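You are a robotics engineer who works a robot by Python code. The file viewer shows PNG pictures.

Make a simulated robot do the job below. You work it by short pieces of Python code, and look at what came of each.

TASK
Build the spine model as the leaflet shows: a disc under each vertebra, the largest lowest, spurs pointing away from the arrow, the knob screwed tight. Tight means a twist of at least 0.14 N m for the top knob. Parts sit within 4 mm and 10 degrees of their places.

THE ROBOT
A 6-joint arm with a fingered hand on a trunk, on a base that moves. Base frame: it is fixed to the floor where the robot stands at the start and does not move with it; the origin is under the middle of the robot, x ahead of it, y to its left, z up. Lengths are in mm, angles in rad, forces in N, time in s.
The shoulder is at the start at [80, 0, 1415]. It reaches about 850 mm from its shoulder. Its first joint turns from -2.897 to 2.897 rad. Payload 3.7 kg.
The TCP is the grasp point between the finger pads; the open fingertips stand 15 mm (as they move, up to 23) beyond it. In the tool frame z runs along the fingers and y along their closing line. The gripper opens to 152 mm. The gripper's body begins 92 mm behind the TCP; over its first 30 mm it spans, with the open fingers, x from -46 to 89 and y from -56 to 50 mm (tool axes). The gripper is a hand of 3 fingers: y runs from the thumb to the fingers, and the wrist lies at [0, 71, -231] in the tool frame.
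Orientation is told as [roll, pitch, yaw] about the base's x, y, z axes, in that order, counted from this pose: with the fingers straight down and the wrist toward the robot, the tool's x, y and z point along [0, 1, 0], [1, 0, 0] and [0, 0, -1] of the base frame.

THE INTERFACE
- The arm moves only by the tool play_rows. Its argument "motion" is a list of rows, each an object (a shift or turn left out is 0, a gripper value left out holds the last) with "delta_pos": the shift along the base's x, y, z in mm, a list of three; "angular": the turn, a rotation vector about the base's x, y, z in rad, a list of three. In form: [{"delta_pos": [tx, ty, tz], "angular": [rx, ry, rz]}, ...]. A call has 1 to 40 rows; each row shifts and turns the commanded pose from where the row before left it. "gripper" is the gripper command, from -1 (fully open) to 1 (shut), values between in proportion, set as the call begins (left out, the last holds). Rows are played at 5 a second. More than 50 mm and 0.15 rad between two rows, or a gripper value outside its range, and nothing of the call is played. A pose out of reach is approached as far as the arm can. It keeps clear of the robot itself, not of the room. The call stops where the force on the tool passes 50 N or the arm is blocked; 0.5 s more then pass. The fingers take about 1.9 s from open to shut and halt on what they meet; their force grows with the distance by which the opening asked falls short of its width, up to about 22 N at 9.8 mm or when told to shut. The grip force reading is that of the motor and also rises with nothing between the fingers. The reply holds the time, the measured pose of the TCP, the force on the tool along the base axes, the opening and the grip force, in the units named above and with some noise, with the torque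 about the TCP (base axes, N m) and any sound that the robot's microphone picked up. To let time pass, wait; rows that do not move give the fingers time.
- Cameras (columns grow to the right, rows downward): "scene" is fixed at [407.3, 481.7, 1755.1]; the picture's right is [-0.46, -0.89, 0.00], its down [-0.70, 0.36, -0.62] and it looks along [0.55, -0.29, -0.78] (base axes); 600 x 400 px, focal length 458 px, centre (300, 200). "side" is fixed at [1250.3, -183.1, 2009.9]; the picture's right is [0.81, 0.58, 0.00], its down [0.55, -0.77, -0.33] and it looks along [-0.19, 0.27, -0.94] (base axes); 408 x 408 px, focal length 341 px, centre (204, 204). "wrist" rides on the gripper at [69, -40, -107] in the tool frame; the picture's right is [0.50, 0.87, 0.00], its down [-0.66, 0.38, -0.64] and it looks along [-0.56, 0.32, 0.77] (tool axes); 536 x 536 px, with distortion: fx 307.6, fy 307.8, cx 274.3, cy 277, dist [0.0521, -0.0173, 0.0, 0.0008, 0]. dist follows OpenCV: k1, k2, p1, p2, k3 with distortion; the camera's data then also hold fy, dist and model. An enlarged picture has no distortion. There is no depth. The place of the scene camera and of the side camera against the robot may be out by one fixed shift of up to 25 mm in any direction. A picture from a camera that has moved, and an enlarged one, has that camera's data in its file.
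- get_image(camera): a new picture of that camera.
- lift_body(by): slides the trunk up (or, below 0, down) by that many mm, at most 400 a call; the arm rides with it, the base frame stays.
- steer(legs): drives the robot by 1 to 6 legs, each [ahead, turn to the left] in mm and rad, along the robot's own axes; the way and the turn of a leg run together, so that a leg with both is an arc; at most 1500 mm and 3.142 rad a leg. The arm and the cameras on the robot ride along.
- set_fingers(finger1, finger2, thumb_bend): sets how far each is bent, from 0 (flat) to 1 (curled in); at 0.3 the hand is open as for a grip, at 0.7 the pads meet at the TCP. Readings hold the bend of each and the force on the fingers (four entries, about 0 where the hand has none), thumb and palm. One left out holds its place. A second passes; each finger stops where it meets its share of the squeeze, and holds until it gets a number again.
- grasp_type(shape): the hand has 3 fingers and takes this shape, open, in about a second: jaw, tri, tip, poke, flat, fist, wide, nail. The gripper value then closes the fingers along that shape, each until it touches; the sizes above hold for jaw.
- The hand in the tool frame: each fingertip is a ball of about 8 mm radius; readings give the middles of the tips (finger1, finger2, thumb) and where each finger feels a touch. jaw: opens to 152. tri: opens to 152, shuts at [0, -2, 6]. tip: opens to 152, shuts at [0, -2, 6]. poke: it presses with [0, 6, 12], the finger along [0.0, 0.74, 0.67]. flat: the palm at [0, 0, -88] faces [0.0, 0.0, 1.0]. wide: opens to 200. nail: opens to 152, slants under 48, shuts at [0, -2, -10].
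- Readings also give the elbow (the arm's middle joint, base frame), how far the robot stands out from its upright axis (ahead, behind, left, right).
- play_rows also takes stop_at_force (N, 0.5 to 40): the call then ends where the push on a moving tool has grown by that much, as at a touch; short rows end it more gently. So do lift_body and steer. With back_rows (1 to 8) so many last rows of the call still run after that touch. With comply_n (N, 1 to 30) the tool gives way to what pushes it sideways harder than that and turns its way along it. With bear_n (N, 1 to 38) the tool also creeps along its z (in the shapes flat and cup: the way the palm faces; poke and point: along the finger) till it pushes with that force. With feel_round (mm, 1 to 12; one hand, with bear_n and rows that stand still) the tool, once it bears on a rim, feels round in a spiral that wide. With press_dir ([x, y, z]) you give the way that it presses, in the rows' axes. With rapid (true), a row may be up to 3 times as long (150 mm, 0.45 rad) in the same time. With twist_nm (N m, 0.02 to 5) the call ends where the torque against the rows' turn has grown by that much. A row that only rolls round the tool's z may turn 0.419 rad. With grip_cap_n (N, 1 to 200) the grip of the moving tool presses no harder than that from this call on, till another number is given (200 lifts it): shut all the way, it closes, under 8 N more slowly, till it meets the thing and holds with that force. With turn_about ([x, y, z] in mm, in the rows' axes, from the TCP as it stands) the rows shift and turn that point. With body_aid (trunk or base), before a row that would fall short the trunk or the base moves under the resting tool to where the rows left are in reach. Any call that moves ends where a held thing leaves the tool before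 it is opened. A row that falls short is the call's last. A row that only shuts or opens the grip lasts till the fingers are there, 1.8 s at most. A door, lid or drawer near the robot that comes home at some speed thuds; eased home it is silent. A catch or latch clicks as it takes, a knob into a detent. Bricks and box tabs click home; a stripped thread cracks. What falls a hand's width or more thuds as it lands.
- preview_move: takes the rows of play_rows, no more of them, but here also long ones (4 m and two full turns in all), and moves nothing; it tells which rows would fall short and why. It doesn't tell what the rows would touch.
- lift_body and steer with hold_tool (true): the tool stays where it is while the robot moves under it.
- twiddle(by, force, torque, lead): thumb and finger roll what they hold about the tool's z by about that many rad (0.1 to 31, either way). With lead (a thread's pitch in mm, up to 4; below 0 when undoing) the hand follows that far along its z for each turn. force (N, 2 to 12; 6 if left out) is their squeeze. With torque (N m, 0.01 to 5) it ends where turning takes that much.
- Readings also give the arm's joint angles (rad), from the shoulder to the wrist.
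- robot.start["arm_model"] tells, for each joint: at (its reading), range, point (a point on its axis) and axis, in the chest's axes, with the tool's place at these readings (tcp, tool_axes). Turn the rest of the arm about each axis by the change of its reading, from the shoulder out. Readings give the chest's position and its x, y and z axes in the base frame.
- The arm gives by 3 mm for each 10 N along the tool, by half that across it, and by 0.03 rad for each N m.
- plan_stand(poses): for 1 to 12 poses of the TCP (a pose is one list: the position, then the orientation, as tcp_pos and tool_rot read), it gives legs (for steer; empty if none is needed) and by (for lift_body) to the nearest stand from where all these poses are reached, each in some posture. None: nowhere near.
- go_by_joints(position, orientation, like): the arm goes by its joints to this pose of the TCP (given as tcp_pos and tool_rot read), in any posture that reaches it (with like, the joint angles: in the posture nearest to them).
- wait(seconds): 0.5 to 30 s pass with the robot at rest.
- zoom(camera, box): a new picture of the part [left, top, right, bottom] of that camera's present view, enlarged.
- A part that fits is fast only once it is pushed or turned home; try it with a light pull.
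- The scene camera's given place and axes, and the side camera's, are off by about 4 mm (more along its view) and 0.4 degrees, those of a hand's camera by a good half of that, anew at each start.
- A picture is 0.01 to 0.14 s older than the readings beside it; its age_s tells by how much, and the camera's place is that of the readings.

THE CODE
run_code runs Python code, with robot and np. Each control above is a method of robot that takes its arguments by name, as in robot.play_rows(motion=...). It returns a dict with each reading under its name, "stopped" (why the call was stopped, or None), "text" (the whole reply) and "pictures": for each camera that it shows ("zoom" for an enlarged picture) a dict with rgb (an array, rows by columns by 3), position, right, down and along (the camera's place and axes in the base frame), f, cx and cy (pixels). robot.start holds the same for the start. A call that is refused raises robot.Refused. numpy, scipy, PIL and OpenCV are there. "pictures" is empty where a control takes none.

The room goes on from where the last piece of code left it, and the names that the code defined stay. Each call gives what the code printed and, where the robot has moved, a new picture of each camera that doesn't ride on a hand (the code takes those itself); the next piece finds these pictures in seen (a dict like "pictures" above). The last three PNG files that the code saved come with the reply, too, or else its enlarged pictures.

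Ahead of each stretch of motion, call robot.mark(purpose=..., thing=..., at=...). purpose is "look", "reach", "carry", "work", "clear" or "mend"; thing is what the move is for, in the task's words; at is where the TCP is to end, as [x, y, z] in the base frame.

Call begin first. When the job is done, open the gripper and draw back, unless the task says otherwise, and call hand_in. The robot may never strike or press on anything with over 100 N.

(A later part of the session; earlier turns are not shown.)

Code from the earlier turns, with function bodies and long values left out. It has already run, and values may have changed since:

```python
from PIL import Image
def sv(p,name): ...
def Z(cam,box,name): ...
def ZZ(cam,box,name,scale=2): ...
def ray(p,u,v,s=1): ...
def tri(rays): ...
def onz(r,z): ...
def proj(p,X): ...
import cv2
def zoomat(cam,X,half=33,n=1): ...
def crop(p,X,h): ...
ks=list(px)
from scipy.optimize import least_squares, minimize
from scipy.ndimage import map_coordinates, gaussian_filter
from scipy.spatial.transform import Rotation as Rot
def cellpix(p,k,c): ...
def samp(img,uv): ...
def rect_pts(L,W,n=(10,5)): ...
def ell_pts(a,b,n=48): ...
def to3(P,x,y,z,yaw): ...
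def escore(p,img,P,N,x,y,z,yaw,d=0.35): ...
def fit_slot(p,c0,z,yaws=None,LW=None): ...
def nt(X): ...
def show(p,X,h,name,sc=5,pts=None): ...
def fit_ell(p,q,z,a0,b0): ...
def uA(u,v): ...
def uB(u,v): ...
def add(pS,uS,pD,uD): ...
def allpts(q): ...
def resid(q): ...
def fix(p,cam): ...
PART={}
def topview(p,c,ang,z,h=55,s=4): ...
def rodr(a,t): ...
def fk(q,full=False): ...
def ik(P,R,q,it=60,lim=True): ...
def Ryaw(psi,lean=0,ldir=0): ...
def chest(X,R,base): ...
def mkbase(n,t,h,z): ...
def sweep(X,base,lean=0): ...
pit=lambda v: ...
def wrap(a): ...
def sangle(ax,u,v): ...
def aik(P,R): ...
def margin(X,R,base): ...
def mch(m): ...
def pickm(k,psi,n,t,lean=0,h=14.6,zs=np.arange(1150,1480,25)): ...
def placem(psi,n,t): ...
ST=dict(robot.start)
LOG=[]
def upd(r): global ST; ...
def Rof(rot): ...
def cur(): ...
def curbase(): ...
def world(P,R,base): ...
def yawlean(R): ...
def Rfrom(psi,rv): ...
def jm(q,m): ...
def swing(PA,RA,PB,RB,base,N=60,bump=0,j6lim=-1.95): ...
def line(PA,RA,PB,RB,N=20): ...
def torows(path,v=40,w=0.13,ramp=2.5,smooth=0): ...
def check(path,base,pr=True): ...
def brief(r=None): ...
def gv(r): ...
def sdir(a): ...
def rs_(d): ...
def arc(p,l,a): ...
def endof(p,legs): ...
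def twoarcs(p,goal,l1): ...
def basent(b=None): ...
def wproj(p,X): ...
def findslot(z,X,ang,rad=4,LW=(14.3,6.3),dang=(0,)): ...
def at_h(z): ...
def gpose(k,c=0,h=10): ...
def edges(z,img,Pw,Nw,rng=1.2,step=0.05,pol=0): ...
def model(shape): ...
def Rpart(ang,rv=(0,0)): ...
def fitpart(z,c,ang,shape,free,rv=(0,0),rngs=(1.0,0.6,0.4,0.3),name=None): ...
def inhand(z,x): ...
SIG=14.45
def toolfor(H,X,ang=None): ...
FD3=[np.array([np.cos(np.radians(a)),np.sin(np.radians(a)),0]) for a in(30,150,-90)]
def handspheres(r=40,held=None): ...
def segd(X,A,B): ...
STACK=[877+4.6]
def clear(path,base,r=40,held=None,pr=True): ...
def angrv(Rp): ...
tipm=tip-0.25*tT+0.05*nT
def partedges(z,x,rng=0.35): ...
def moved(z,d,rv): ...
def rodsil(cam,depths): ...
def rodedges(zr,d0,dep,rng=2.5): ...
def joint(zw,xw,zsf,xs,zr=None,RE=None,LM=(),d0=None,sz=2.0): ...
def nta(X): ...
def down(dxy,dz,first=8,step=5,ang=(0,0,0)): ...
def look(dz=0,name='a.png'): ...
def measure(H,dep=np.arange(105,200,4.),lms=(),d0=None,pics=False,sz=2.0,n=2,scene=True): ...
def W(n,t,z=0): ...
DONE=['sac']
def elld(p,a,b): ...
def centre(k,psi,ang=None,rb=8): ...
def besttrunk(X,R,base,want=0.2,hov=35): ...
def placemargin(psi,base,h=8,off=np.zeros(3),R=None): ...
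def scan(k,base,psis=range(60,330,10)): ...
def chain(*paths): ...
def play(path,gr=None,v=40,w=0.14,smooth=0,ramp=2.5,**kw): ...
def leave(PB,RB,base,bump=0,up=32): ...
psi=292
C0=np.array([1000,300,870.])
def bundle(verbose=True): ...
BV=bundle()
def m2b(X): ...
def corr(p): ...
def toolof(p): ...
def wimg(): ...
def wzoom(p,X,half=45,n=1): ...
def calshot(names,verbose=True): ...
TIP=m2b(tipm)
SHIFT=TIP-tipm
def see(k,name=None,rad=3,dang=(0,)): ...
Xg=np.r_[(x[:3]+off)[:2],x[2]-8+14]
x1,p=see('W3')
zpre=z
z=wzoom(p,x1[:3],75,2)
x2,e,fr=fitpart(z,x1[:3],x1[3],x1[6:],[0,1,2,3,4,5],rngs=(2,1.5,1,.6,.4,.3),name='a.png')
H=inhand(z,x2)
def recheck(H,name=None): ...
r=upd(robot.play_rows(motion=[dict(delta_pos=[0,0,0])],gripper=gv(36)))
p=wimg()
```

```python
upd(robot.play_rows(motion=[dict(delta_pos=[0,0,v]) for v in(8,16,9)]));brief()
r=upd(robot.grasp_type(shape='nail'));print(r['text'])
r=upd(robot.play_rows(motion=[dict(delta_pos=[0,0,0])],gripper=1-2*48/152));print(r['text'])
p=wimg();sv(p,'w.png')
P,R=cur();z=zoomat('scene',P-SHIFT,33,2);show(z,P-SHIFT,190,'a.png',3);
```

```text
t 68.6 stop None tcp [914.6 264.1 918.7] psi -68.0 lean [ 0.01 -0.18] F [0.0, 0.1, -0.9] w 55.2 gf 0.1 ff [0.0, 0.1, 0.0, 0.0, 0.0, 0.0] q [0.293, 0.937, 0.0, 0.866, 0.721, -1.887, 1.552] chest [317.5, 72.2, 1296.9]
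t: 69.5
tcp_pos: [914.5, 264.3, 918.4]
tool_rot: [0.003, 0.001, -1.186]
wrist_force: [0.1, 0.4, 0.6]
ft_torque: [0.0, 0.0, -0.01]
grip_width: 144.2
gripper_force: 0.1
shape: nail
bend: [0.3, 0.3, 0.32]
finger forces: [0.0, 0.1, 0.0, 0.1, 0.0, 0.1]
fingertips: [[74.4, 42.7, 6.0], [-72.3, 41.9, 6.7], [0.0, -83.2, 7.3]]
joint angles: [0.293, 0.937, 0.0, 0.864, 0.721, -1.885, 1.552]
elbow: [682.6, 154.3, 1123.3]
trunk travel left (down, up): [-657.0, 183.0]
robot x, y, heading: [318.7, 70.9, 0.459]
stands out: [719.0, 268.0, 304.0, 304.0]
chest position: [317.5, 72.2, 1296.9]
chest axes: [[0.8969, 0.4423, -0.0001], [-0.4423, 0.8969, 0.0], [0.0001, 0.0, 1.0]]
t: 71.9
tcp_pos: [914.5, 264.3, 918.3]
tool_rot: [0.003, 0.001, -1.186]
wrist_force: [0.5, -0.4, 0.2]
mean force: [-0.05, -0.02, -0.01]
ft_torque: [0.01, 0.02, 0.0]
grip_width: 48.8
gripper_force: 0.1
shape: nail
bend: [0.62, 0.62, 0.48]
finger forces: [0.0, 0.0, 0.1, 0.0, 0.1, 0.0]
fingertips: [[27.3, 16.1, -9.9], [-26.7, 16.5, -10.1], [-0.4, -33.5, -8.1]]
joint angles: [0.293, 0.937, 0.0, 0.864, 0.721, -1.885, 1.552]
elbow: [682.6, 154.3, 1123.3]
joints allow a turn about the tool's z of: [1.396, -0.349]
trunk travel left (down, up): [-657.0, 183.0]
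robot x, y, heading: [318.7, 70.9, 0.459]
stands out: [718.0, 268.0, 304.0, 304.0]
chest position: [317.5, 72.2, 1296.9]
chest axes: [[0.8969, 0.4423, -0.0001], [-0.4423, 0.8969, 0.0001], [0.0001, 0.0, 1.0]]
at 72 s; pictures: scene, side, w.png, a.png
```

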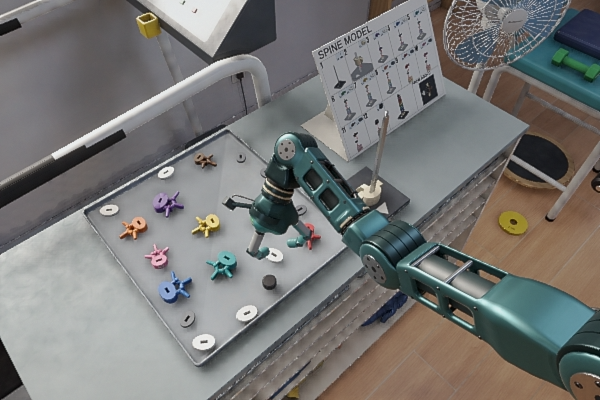

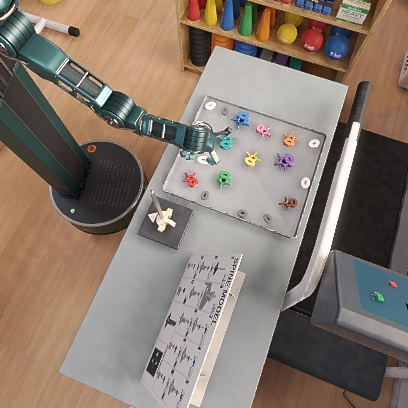

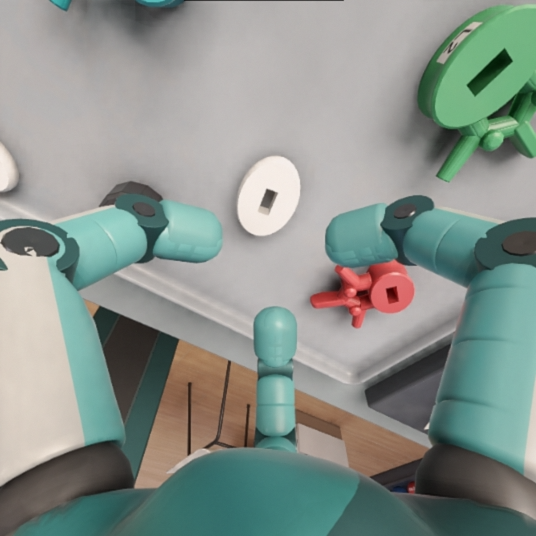

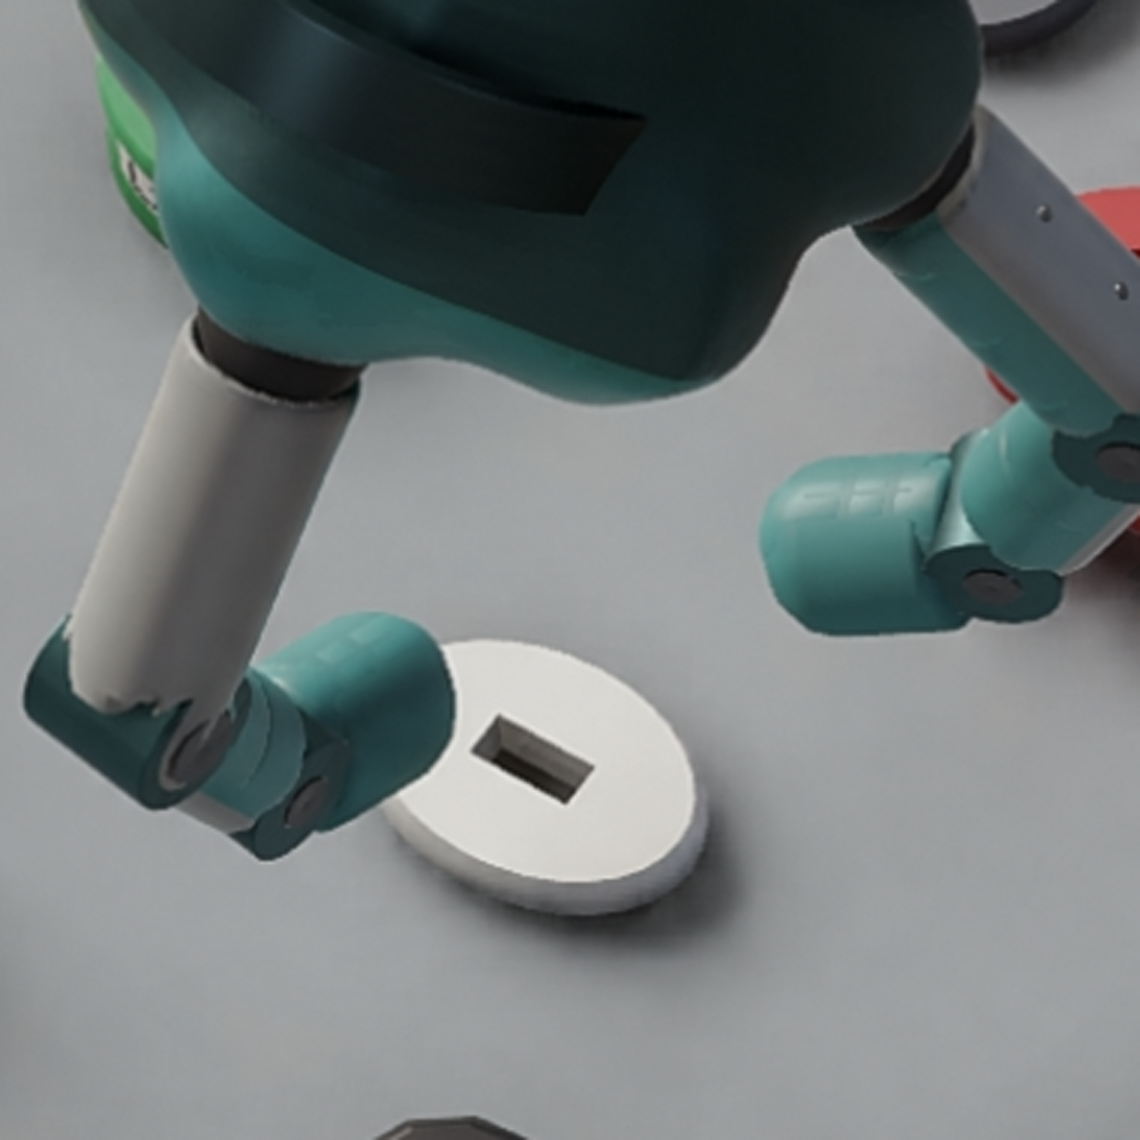

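```python
def b2m(X): return Rot.from_rotvec(np.radians(BV[3:6])).as_matrix().T@(np.array(X)-C0-BV[:3])+C0
x,p=see('W3',rad=7,dang=(-6,0,6))
PART['W3']['c']=np.r_[b2m(x[:3])[:2],PART['W3']['c'][2]];PART['W3']['ang']=x[3]
off,rg=centre('W3',psi);P,R=toolof(p)
Xg=np.r_[(x[:3]+off)[:2],866.];dP=Xg-P;print(dP,rg)
robot.mark(purpose='reach',thing='white disc',at=Xg.round().tolist())
rows=down(dP,-dP[2]+5,first=24,step=5,ang=Rot.from_matrix(Ryaw(psi)@R.T).as_rotvec())
r=upd(robot.play_rows(motion=rows,stop_at_force=3));brief();print(ST.get('touch'),ST['fingertips'])
x1,p=see('W3');print(toolof(p)[0]-Xg);sv(p,'w.png')
```

```text
W3 seen [-2.43  2.78  0.  ] ang 3.0 shape [21.73 15.28 14.51  6.52] score 30 fit 0.96
[ -0.27   3.76 -52.24] 26.7411131161551
t 75.1 stop stopped in row 9: the force on the tool changed by as much as was asked; the commanded pose now lies on the row's line, as far along as the tool got tcp [914.7 267.  863.5] psi -68.0 lean [ 0.12 -0.14] F [-0.1, -0.1, 0.1] w 47.9 gf 0.1 ff [0.0, 0.1, 0.0, 0.0, 0.0, 0.0] q [0.288, 0.951, 0.0, 0.628, 0.688, -1.712, 1.408] chest [317.3, 72.2, 1296.9]
[[15.4, 4.0, 14.0], [-15.4, 4.4, 12.2], [2.2, -22.8, 14.4]] [[27.9, 15.6, -9.7], [-27.9, 15.9, -9.8], [0.4, -32.2, -9.0]]
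W3 seen [1.88 0.85 0.  ] ang -0.0 shape [21.72 15.29 14.49  6.56] score 27 fit 0.99
[ 3.04  0.62 -1.78]
at 75 s; pictures: scene, side, w.png
```

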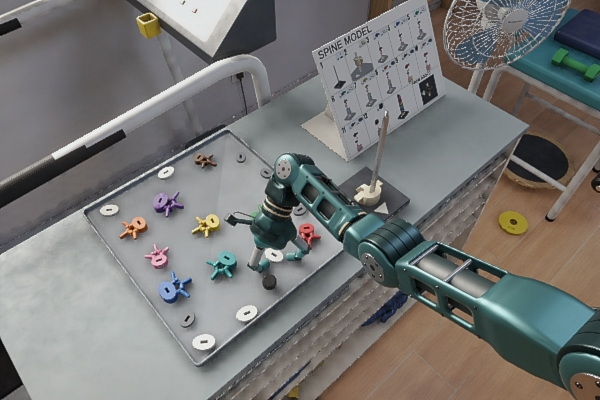

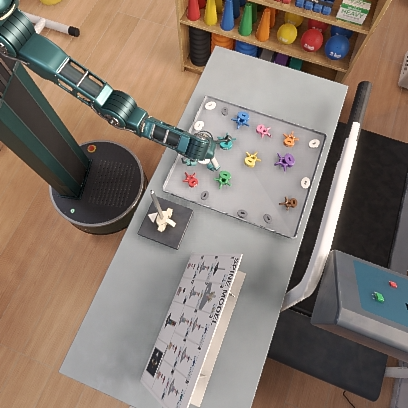

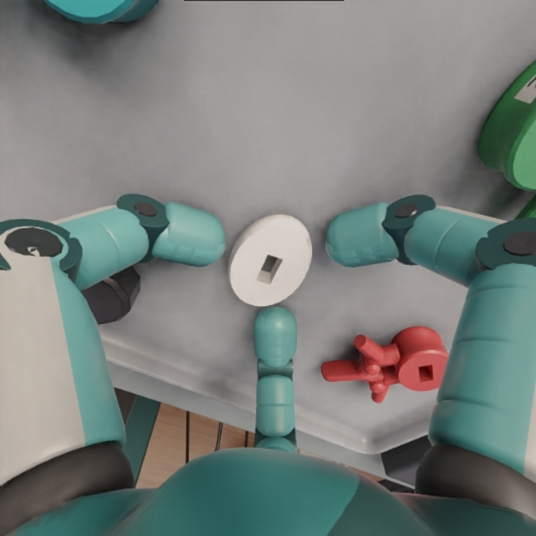

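```python
def upd(r):
    global ST
    ST={**ST,'touch':None,**{k:v for k,v in r.items() if k!='pictures'}};LOG.append(dict(ST));return r
def hold(): print('   w',ST['grip_width'],'ff',ST['finger forces'],'tips',ST['fingertips'],'touch',ST['touch'])
r=upd(robot.play_rows(motion=[dict(delta_pos=[0,0,0])],gripper=1,grip_cap_n=5,bear_n=3));brief();hold()
p=wimg();z=wzoom(p,x1[:3],75,2);c,a,s=findslot(z,x1[:3],x1[3],rad=4,dang=(-5,0,5))
x2,e,fr=fitpart(z,c,a,x1[6:],[0,1,2,3,4,5],rngs=(1.5,1,.6,.4,.3),name='b.png');print(x2[:3]-x1[:3],x2[3]-x1[3],x2[4:6],e,fr)
H=inhand(z,x2);H['h']=8.;print(H['c'])
```

```text
t 76.6 stop None tcp [915.9 269.6 861.9] psi -67.9 lean [ 0.05 -0.29] F [-0.9, -0.8, 3.2] w 33.5 gf 5.1 ff [4.6, 4.8, 0.1, 0.0, 4.8, 0.0] q [0.288, 0.955, 0.0, 0.614, 0.686, -1.703, 1.401] chest [317.3, 72.4, 1296.6]
   w 33.5 ff [4.6, 4.8, 0.1, 0.0, 4.8, 0.0] tips [[20.6, 12.0, -10.0], [-19.7, 11.9, -10.0], [0.4, -27.2, -10.7]] touch [[18.3, 6.9, -5.3], [-17.2, 6.4, -5.5], [0.5, -20.5, -9.2]]
[0.42 2.35 0.41] -0.6672906133109464 [0.06 0.01] 0.012932562886568997 0.9305555555555556
[ 1.23 -4.61 -9.18]
at 77 s; pictures: scene, side, b.png
```

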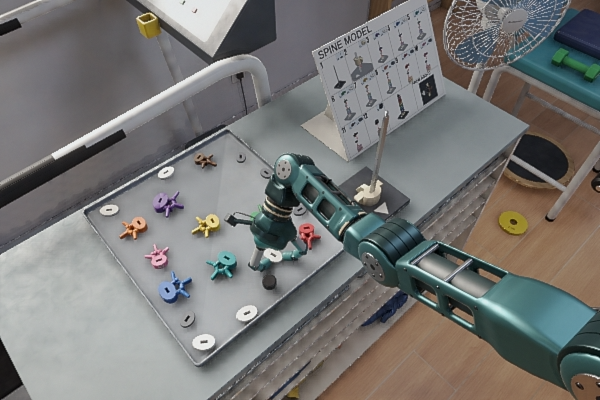

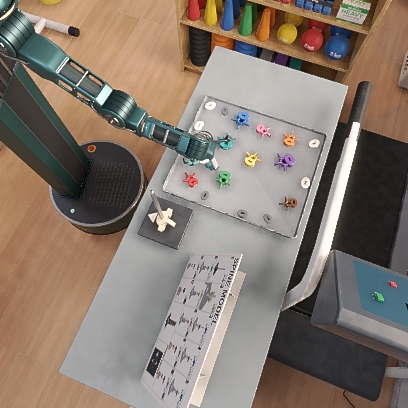

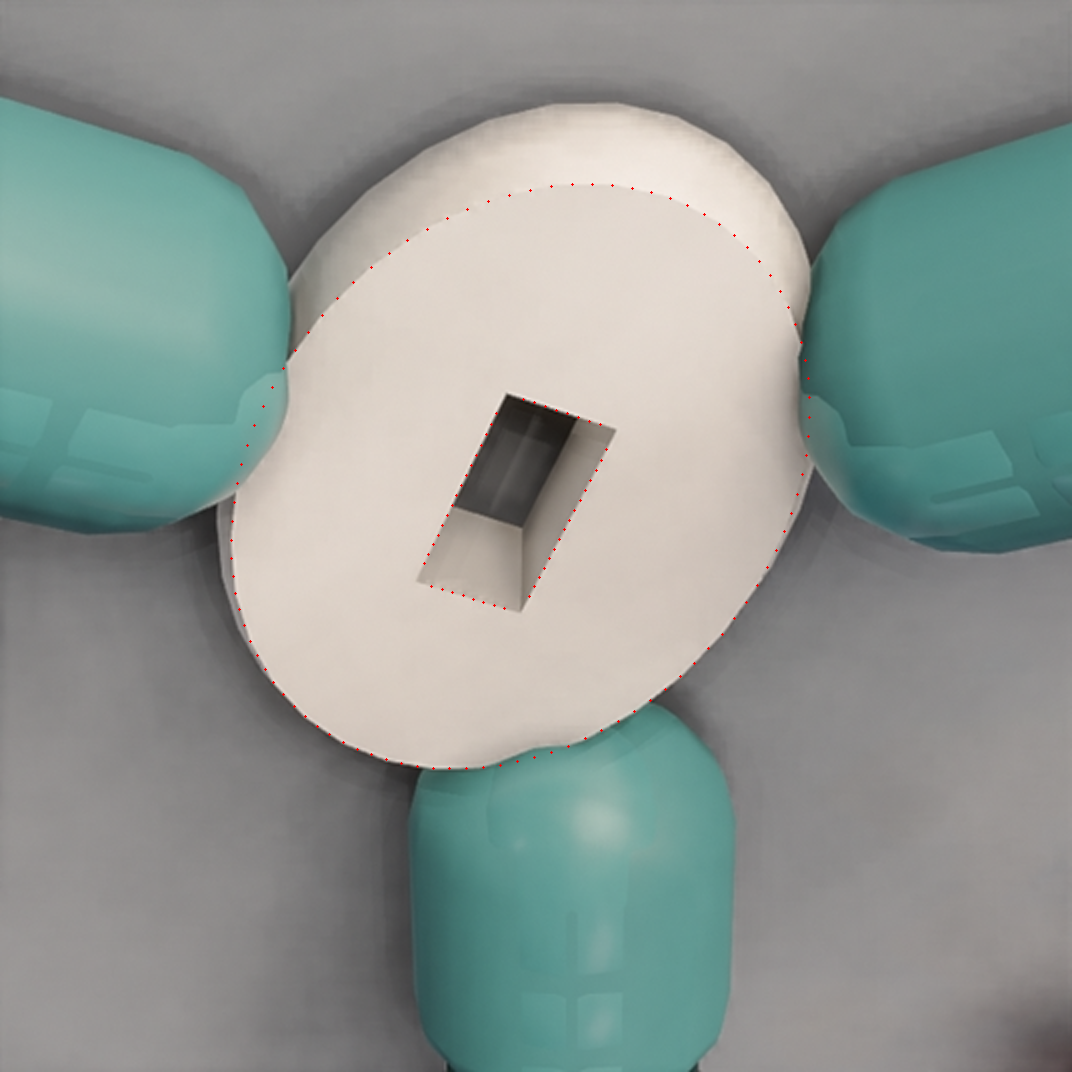

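```python
def recheck(H,name=None):
    p=wimg();P,R=toolof(p);cw=P+R@H['c'];a,rv=angrv(R@H['R'])
    zw=wzoom(p,cw,75,2)
    xw,e1,f1=fitpart(zw,cw,a,H['shape'],[0,1,2,3,4,5],rv=rv,rngs=(1.5,1.0,0.6,0.4,0.3),name=name)
    if f1<0.8:
        c,a2,s=findslot(zw,cw,a,rad=6,dang=(-8,0,8),LW=tuple(H['shape'][2:]))
        xw,e1,f1=fitpart(zw,c,a2,H['shape'],[0,1,2,3,4,5],rv=rv,rngs=(2.5,2,1.5,1.0,0.6,0.4,0.3),name=name)
    Hn=inhand(zw,xw);Hn['h']=H['h'];print('slip',Hn['c']-H['c'],np.degrees(Rot.from_matrix(Hn['R']@H['R'].T).as_rotvec()),'fit %.2f'%f1,'c',Hn['c']);return Hn,f1
robot.mark(purpose='carry',thing='white disc',at=(TIP-[0,0,60]).round().tolist())
r=upd(robot.play_rows(motion=[dict(delta_pos=[0,0,v]) for v in(5,8,8)]));brief();hold()
Hn,_=recheck(H,'a.png')
```

```text
t 77.7 stop None tcp [914.3 269.4 882.4] psi -67.9 lean [ 0.09 -0.21] F [0.1, 0.4, -0.3] w 33.4 gf 5.0 ff [3.1, 3.2, 0.0, 0.0, 4.2, 0.1] q [0.286, 0.937, 0.0, 0.73, 0.696, -1.778, 1.466] chest [318.2, 73.0, 1296.6]
   w 33.4 ff [3.1, 3.2, 0.0, 0.0, 4.2, 0.1] tips [[20.6, 12.0, -10.0], [-19.7, 11.9, -10.0], [0.4, -27.2, -10.7]] touch [[18.4, 5.9, -7.5], [-17.6, 6.1, -6.9], [0.6, -21.4, -9.7]]
slip [-0.06  0.14  0.27] [ 0.7  -0.2  -0.01] fit 0.96 c [ 1.17 -4.47 -8.92]
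at 78 s; pictures: scene, side, a.png
```

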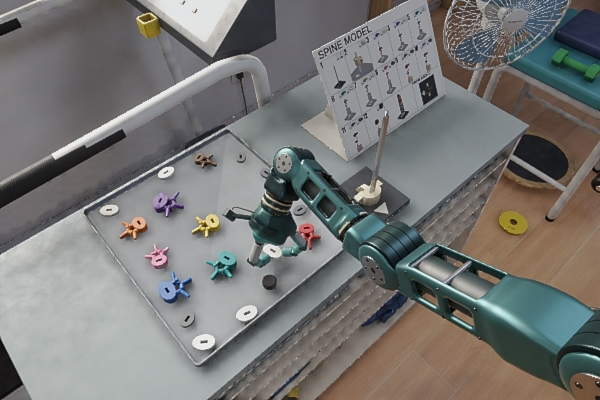

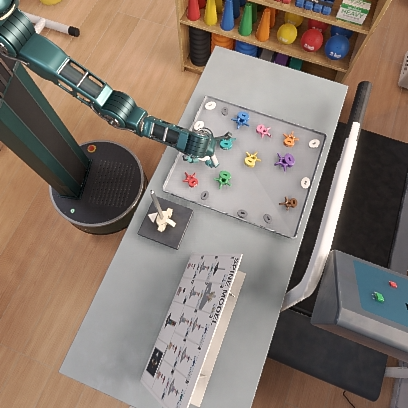

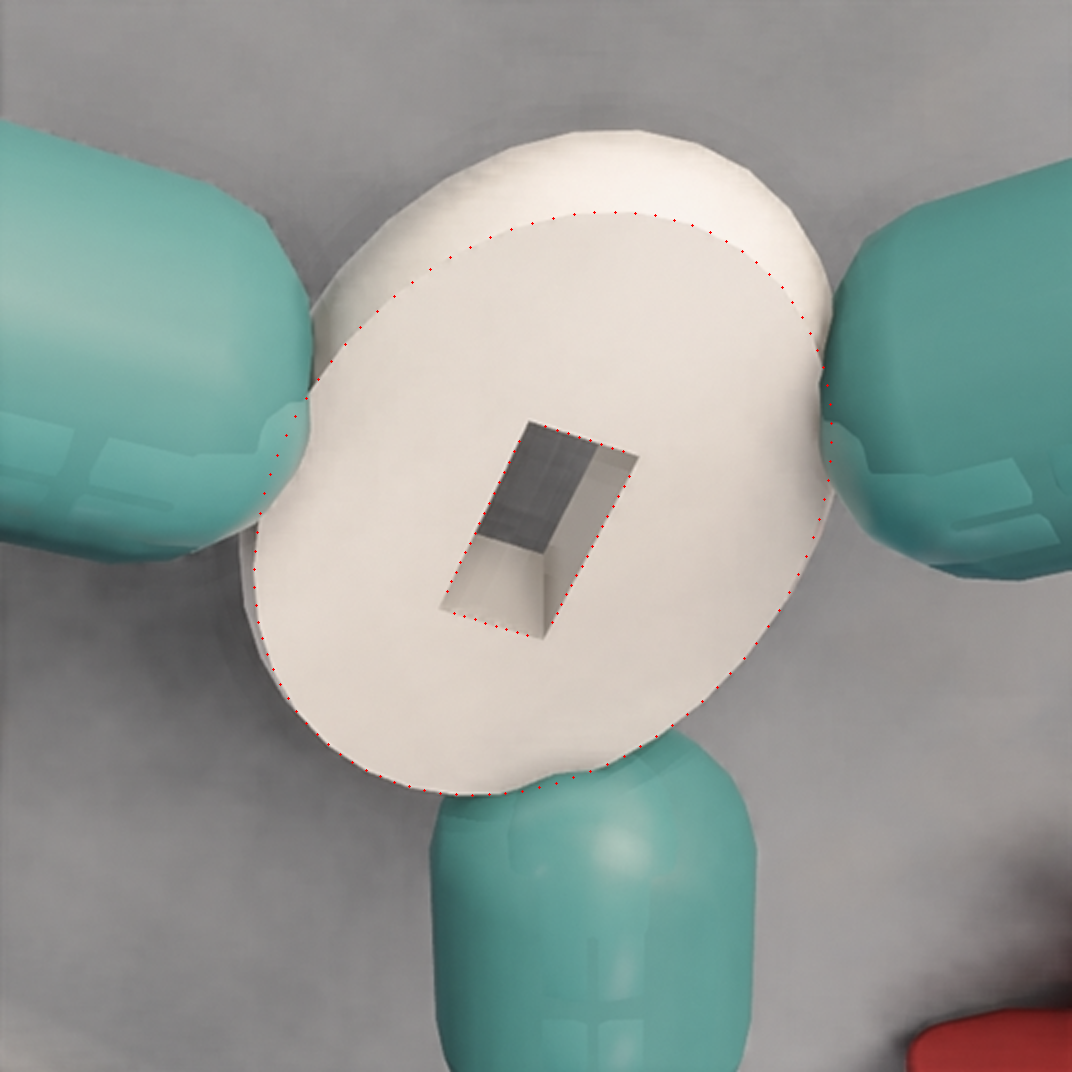

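```python
H=Hn
def tohover(H,gap=7,bump=20,sym=False,r=30,top=22):
    b=curbase();opts=[]
    for a in([SIG,SIG+180] if sym else [SIG]):
        PB,RB=toolfor(H,TIP+[0,0,H['h']+gap],a);opts.append((min(margin(PB+[0,0,dz],RB,b)[0] for dz in(top*.6,0,-50)),a,PB,RB))
    m,a,PB,RB=max(opts,key=lambda o:o[0]);H['ang']=a;print('place psi %.0f margin %.2f'%(np.degrees(yawlean(RB)[0])%360,m))
    for bp in(bump,bump+20,bump+40,bump+70):
        p1=swing(*cur(),PB+[0,0,top],RB,b,N=90,bump=bp);cl=clear(p1,b,r,H,pr=False)
        if cl['rod']>min(12,gap+top-18) and cl['stack']>10:break
    path=chain(p1,line(PB+[0,0,top],RB,PB,RB,6));m=check(path,b);print(bp,{k:round(float(v)) for k,v in cl.items() if v<1e8})
    assert m>0.015 and cl['rod']>3 and cl['leaf']>30 and cl['stack']>10
    rows=torows(p1,w=0.14,ramp=2.5);last=rows[-2:]
    # blend the last of the swing into the start of the way down
    rows[-1]['delta_pos'][2]-=top*0.2
    rows+=[dict(delta_pos=[0,0,-top*f]) for f in(0.35,0.3,0.15)]
    for i in range(0,len(rows),40):
        if len(rows)<=40: pv=robot.preview_move(motion=rows)['text'];assert 'every row is in reach' in pv,pv
        r_=upd(robot.play_rows(motion=rows[i:i+40]))
        if r_['stopped']:break
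    brief();print('err',cur()[0]-PB);return r_
upd(robot.lift_body(by=float(1477-curbase()[3])));brief();hold()
tohover(H,sym=True);hold()
p=wimg();sv(p,'w.png');zq=look(10,'a.png')
```

```text
t 80.4 stop None tcp [ 915.   268.5 1061.4] psi -67.9 lean [ 0.03 -0.23] F [0.6, 0.6, -0.2] w 34.0 gf 4.6 ff [2.4, 3.3, 0.0, 0.0, 4.2, 0.0] q [0.286, 0.935, 0.0, 0.735, 0.696, -1.78, 1.468] chest [317.6, 71.6, 1477.8]
   w 34.0 ff [2.4, 3.3, 0.0, 0.0, 4.2, 0.0] tips [[20.6, 12.0, -10.0], [-19.7, 11.9, -10.0], [0.4, -27.2, -10.7]] touch [[18.3, 6.2, -7.1], [-15.5, 6.2, -6.5], [-0.4, -21.3, -10.2]]
place psi 187 margin 0.13
margin min 0.129 end 0.141, max joint step 0.03, max lean 1.1, zmin 1061 q end [ 0.7   0.8   1.44  0.22 -1.59  2.86]
90 {'rod': 9, 'leaf': 235, 'rail': 372, 'floor': 179, 'stack': 251}
t 84.7 stop None tcp [ 938.8   -3.6 1170.5] psi -173.1 lean [-0.46  0.93] F [0.5, 0.8, 0.3] w 33.3 gf 4.9 ff [3.0, 3.1, 0.0, 0.0, 4.4, 0.0] q [0.696, 0.803, 0.0, 1.445, 0.218, -1.595, 2.861] chest [317.4, 71.3, 1477.8]
err [ 1.42 -0.43  1.98]
   w 33.3 ff [3.0, 3.1, 0.0, 0.0, 4.4, 0.0] tips [[20.6, 12.0, -10.0], [-19.7, 11.9, -10.0], [0.4, -27.2, -10.7]] touch [[17.8, 5.9, -6.2], [-16.7, 6.1, -7.2], [0.5, -21.7, -10.2]]
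at 85 s; pictures: scene, side, w.png, a.png
```

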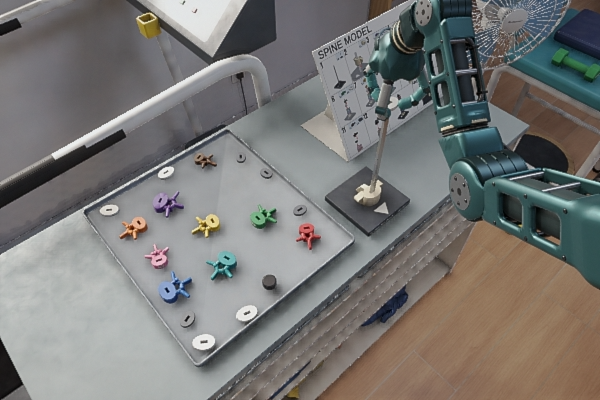

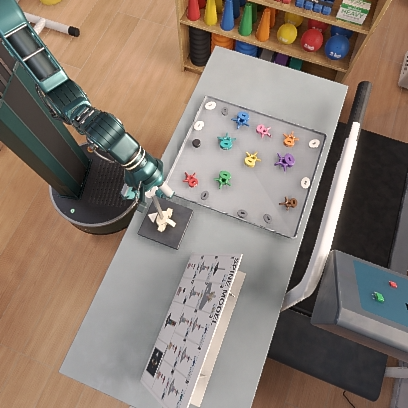

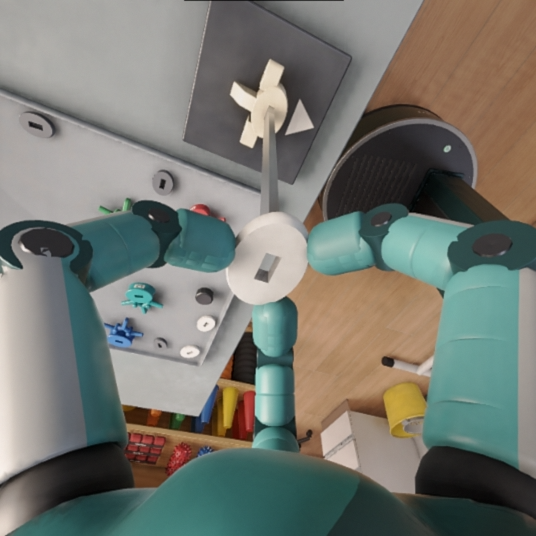

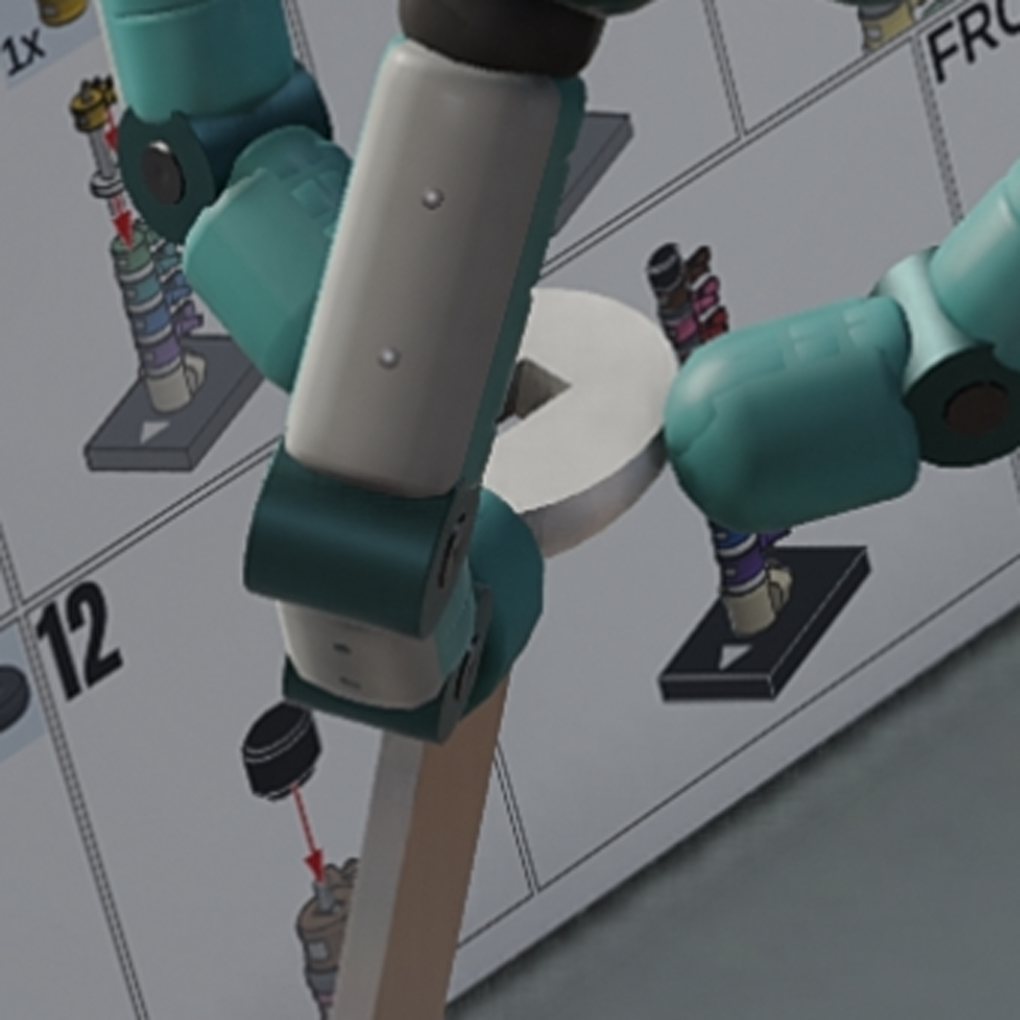

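```python
def fingerpts():
    out=[]
    for d,tp in zip(FD3,ST['fingertips']):
        tp=np.array(tp);r=np.hypot(*tp[:2])
        pl=[tp,d*(r+(18 if tp[2]<-4 else 6))+[0,0,tp[2]-(10 if tp[2]<-4 else 20)],d*(68 if tp[2]<-4 else 58+(r-25)*.35)+[0,0,-44],d*38+[0,0,-92]]
        for a,b in zip(pl[:-1],pl[1:]):out+=[a+(b-a)*s for s in np.linspace(0,1,8)]
    return np.array(out)
def visible(X,cam,P,R,rad=12.5):
    F=fingerpts()@R.T+P;ok=np.ones(len(X),bool)
    for i,x in enumerate(X):
        d=cam-x;d/=np.linalg.norm(d);s=(F-x)@d;dist=np.linalg.norm(F-x-s[:,None]*d,axis=1)
        pal=P+R@np.array([0,0,-118.]);sp=(pal-x)@d
        ok[i]=not((dist<rad)&(s>-3)).any() and (np.linalg.norm(cam-P)<200 or np.linalg.norm(pal-x-sp*d)>52)
    return ok
def joint(zw,xw,zsf,Es,zr=None,RE=None,LM=(),d0=None,sz=1.2):
    Ew=partedges(zw,xw);Pm,_=model(xw[6:10])
    def f(v):
        Pw=Pm@Rpart(v[3],np.radians(v[4:6])).T+v[:3];d=d0+v[6:9];rv=np.radians(v[9:12])
        out=[((proj(moved(zw,d,rv),Pw)-Ew[0])*Ew[1]).sum(1)*Ew[2]/0.05]
        if Es is not None: out.append(((proj(zsf,Pw)-Es[0])*Es[1]).sum(1)*Es[2]/0.3)
        if RE is not None: out.append(((proj(moved(zr,d,rv),RE[0])-RE[1])*RE[2]).sum(1)*RE[3]/0.25)
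        for z,X,uv in LM: out.append((proj(moved(z,d,rv),X)-uv)*np.linalg.norm(X+SHIFT-z['position'])/z['f']/0.4)
        out+=[v[6:9]/[1.2,1.2,sz],v[9:12]/0.2]
        return np.concatenate(out)
    s=least_squares(f,np.r_[xw[:3]+d0,xw[3:6],np.zeros(6)],loss='soft_l1',f_scale=1.5)
    return s.x,np.sqrt(np.mean(s.fun**2)),np.sqrt(np.diag(np.linalg.inv(s.jac.T@s.jac)))
def measure(H,dep=None,lms=None,scene=True,n=2,pics=False):
    d0=-SHIFT
    p=wimg();P,R=toolof(p);cw=P+R@H['c'];a,rv=angrv(R@H['R'])
    zw=wzoom(p,cw,75,n);xw,e1,f1=fitpart(zw,cw,a,H['shape'],[0,1,2,3,4,5],rv=rv,rngs=(1.5,1.0,0.6,0.4,0.3),name='b.png' if pics else None)
    Hn={**H,**inhand(zw,xw)};cam=p['position']
    if dep is None:
        v=(cam-cw)*[1,1,0];hd=np.linalg.norm(v);v/=hd;Rp=Rpart(xw[3]);vl=Rp.T@v
        ext=np.hypot(H['shape'][0]*vl[0],H['shape'][1]*vl[1])+3
        if H['h']>10 and vl[1]>0.8: ext=52 if H['h']>25 else H['shape'][1]+42
        zb=cw[2]-(H['h'] if ext<30 or H['h']>25 else H['h']*.8);d1=max(22,TIP[2]-(cam[2]-(cam[2]-zb)*hd/(hd-ext))+4)
        d2=min(d1+95,TIP[2]-STACK[0]-3);dep=np.linspace(d1,d2,24) if d2>d1+8 else None
    zr=RE=None
    if dep is not None:
        zr=wzoom(p,TIP-[0,0,dep[len(dep)//3]],70,n);RE=rodedges(zr,d0,dep)
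    LM=[];used=[]
    for k in([k for k in ks[:-1] if k not in DONE and k!=H.get('k')] if lms is None else lms):
        X=m2b(PART[k]['c']);uv=wproj(p,X)
        if (X-cam)@p['along']<50 or not(12<uv[0]<524 and 12<uv[1]<430) or not visible(X[None],cam,P,R,14)[0] or np.linalg.norm(uv-wproj(p,cw))<55:continue
        z=wzoom(p,X);c,a,s=findslot(z,X,PART[k]['ang'],rad=3)
        if s>17 and np.linalg.norm(c-X)<4.5 and abs(a-PART[k]['ang'])<4:LM.append((z,X+d0,proj(z,c)));used.append(k)
    v,e,sd=joint(zw,xw,None,None,zr,RE,LM,d0);v0=v.copy()
    def rep(v,e,sd,tag):
        Rp=Rpart(v[3],np.radians(v[4:6]));top=nta(v[:3]-tipm);bot=nta(v[:3]-Rp[:,2]*H['h']-tipm);ye=(v[3]-SIG+90)%180-90
        print(tag,'bottom',bot,'yaw err %.1f'%ye,'tilt',v[4:6],'| cam',nta(v[6:9]),v[9:],'rms %.2f'%e,'sd',sd[:3]);return top,bot,ye
    print('fit %.2f slip'%f1,Hn['c']-H['c'],'rodpts',0 if RE is None else len(RE[0]),'marks',used)
    top,bot,ye=rep(v,e,sd,'wrist');zsf=None
    if scene:
        zsf=fix(zoomat('scene',v[:3],33,n),'scene');x=np.r_[v[:6],H['shape']]
        Pm,Nm=model(x[6:10]);Rp=Rpart(x[3],np.radians(x[4:6]));Pw=Pm@Rp.T+x[:3];Nw=Nm@Rp.T
        ok=visible(Pw,zsf['position'],P+d0+v[6:9],R)
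        if ok.sum()>25:
            img=gaussian_filter(zsf['rgb'],(1,1,0));wt=np.r_[np.full(48,2.),np.ones(96)][ok]
            def sc(q):
                dd=[q[0],q[1],0];a_=samp(img,proj(zsf,Pw[ok]+dd+0.35*Nw[ok]));b_=samp(img,proj(zsf,Pw[ok]+dd-0.35*Nw[ok]))
                return -(wt*np.linalg.norm(a_-b_,axis=1)**0.5).mean()
            g=np.arange(-2.4,2.5,0.3);q=min(([i,j] for i in g for j in g),key=sc);x[:2]+=q
            Es=list(partedges(zsf,x,0.45));Es[2]=Es[2]*ok*np.r_[np.ones(48),np.full(96,0.6)]
            v,e,sd=joint(zw,xw,zsf,Es,zr,RE,LM,d0);top,bot,ye=rep(v,e,sd,'both (%d)'%ok.sum())
        if pics:
            Pw=Pm@Rpart(v[3],np.radians(v[4:6])).T+v[:3];show(zsf,v[:3],130,'a.png',4,Pw[ok] if ok.any() else None)
    return dict(v=v,top=top,bot=bot,ye=ye,H=Hn,zw=zw,zs=zsf,zr=zr,p=p,xw=xw,v0=v0)
H['k']='W3';M=measure(H,pics=True)
```

```text
fit 0.94 slip [ 0.15 -0.03  0.12] rodpts 48 marks ['W4', 'W5', 'D1', 'D3', 'D4', 'teal']
wrist bottom [ 2.02 -2.98  9.29] yaw err 0.3 tilt [ 0.05 -0.13] | cam [ 1.57 -1.81 -0.26] [ 0.14  0.01 -0.05] rms 0.97 sd [0.25 0.34 0.6 ]
both (36) bottom [ 2.01 -2.76  9.65] yaw err 0.3 tilt [ 0.01 -0.1 ] | cam [ 1.58 -1.52  0.16] [ 0.09  0.03 -0.07] rms 0.75 sd [0.2  0.26 0.25]
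at 85 s; pictures: b.png, a.png
```

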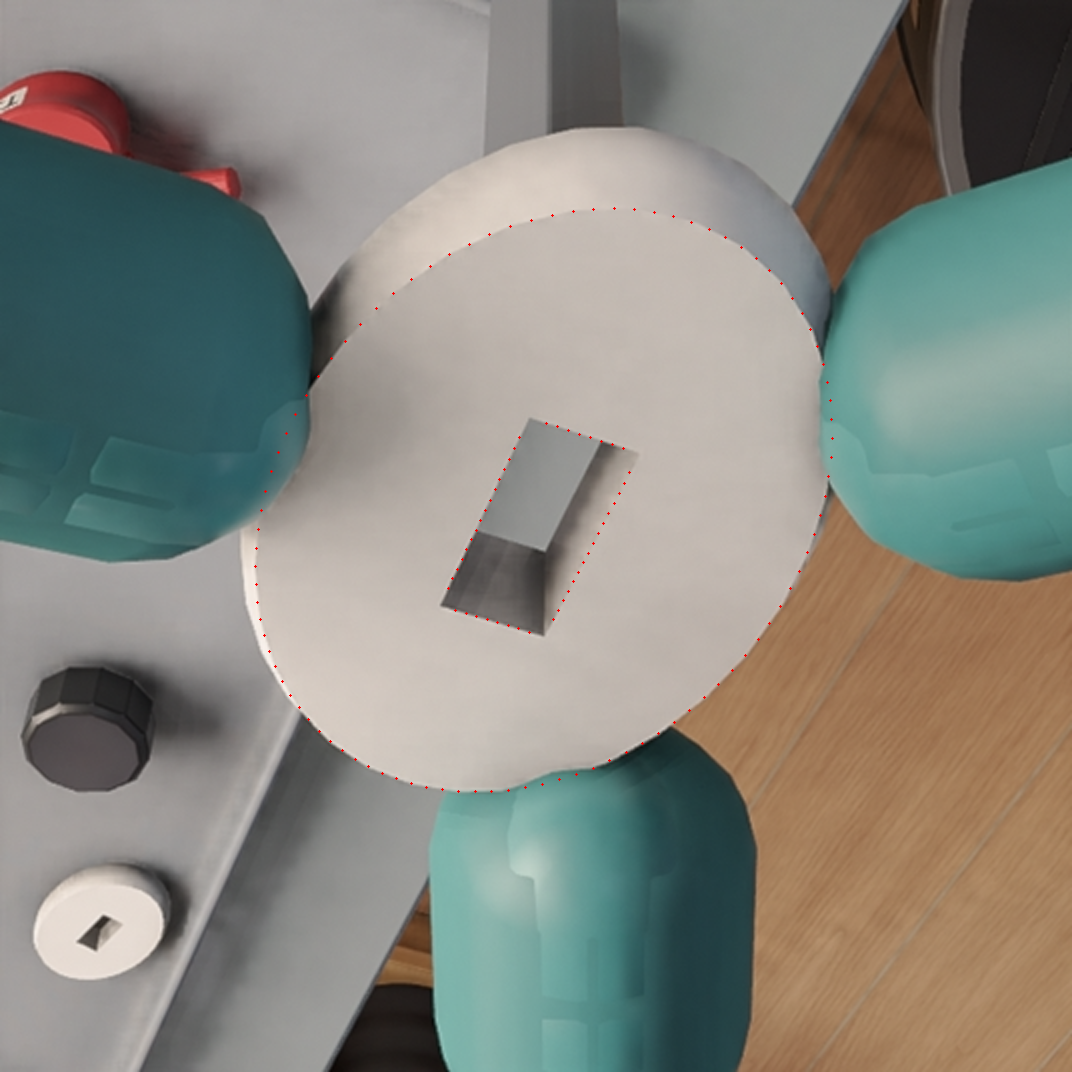

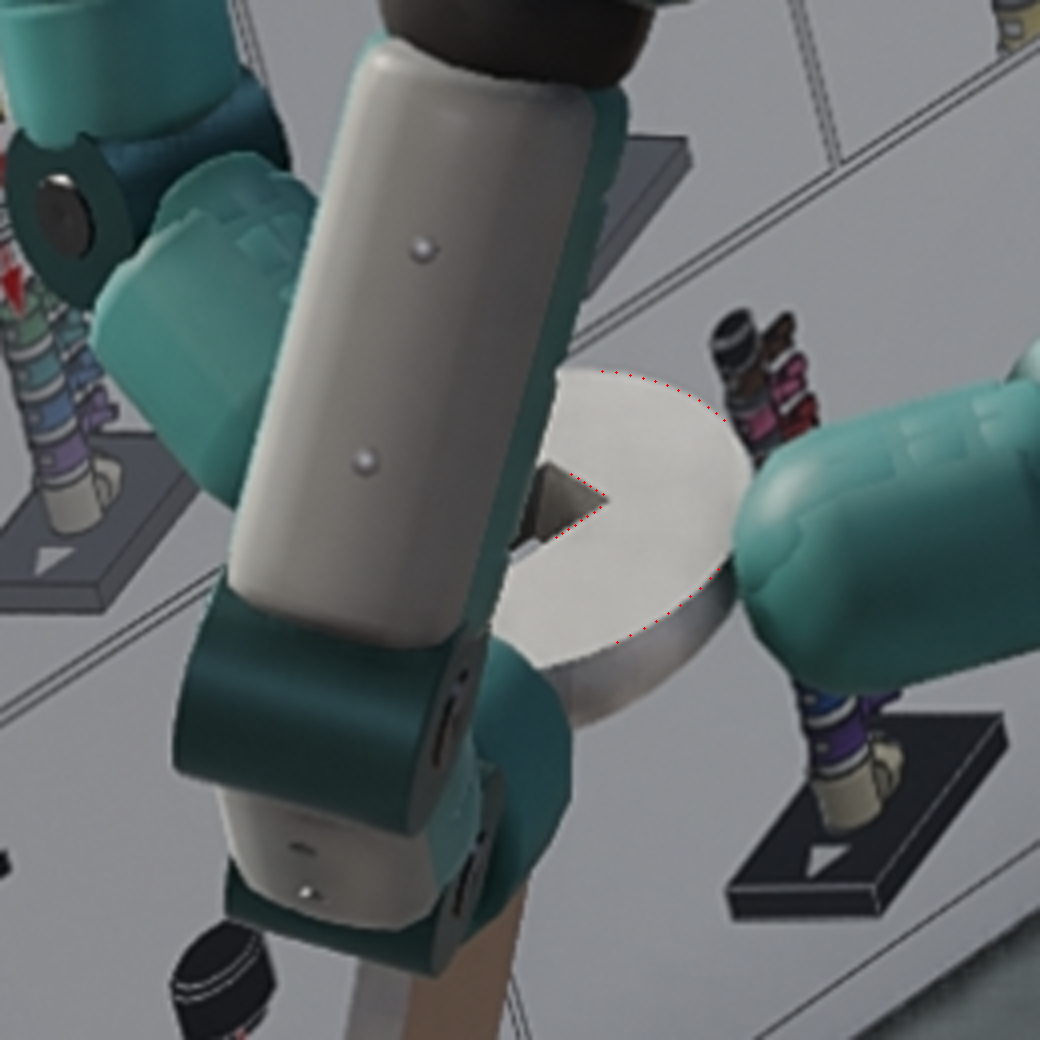

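```python
def align(M,gap=2.0,tilt=True):
    b=M['bot'];dz=b[2]-gap;d=W(-b[0],-b[1])
    ang=np.radians([-M['v'][4]*tilt,-M['v'][5]*tilt,-M['ye']]);ang[np.abs(ang)<np.radians(0.5)]=0
    P,R=cur();hb=R@(M['H']['c']-M['H']['R'][:,2]*M['H']['h'])
    d=d-np.cross(ang,hb)
    fr=[(0.6,0.35),(0.4,0.45),(0,0.2)] if dz>3 else [(1,1)]
    rows=[dict(delta_pos=(d*a+[0,0,-dz*c]).tolist(),angular=(ang*a).tolist()) for a,c in fr]
    r=upd(robot.play_rows(motion=rows,stop_at_force=2));
    if r['stopped']:brief()
    return r
align(M);M=measure(M['H'])
```

```text
fit 0.94 slip [-0.01  0.    0.01] rodpts 48 marks ['W4', 'W5', 'D1', 'D3', 'D4', 'teal']
wrist bottom [-1.17 -0.3   2.57] yaw err 0.3 tilt [ 0.04 -0.09] | cam [ 1.95 -1.6   0.16] [ 0.17  0.05 -0.12] rms 0.96 sd [0.23 0.34 0.58]
both (34) bottom [-1.2   0.    2.97] yaw err 0.2 tilt [-0.02 -0.06] | cam [ 1.95 -1.21  0.62] [ 0.11  0.06 -0.15] rms 0.74 sd [0.19 0.25 0.24]
at 86 s; pictures: scene, side, 349_zoom.png, 350_zoom.png, 351_zoom.png
```

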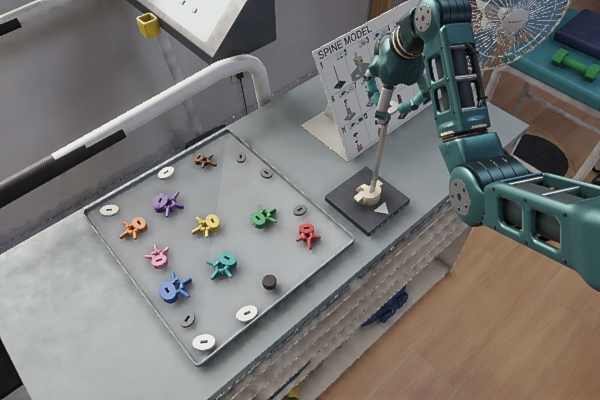

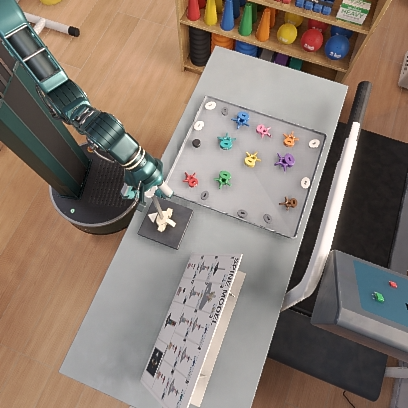

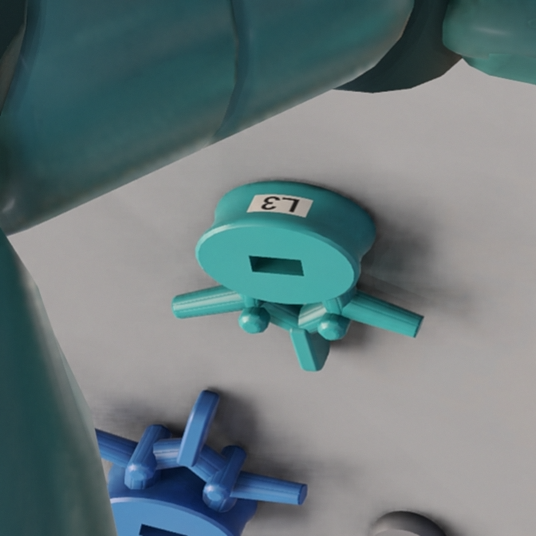

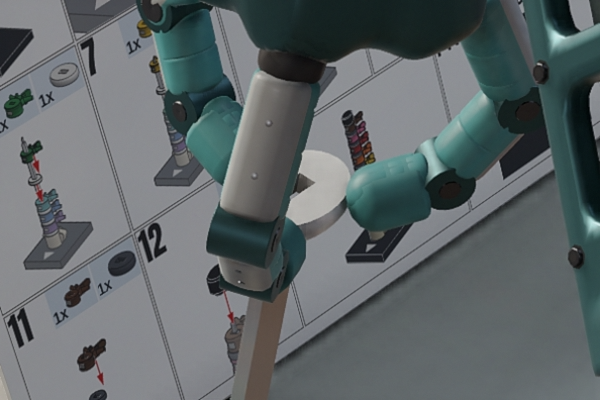

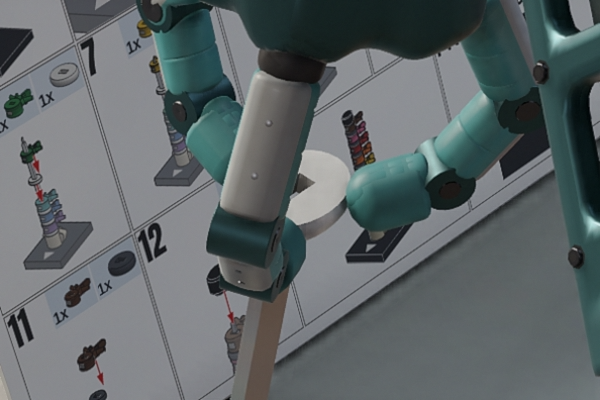

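```python
def tiny(M=None,name='a.png'):
    if M is None: Image.new('RGB',(8,8)).save(name);return
    a=cv2.resize(M['zw']['rgb'],(300,300),interpolation=cv2.INTER_AREA)
    b=M['zs']['rgb'][50:350,150:450] if M['zs'] is not None else a*0
    Image.fromarray(np.hstack([a,b]).clip(0,255).astype(np.uint8)).save(name)
align(M,gap=1.0);M=measure(M['H']);tiny(M)
```

```text
fit 0.97 slip [-0.    0.   -0.01] rodpts 48 marks ['W4', 'W5', 'D1', 'D3', 'D4', 'teal']
wrist bottom [ 0.39 -0.47  0.02] yaw err 0.3 tilt [ 0.1  -0.03] | cam [ 1.88 -0.71 -0.05] [ 0.17  0.01 -0.03] rms 0.91 sd [0.23 0.33 0.57]
both (36) bottom [ 0.37 -0.03  0.64] yaw err 0.2 tilt [0.02 0.02] | cam [ 1.9  -0.15  0.67] [ 0.08  0.04 -0.07] rms 0.71 sd [0.19 0.25 0.25]
at 86 s; pictures: scene, side, a.png
```

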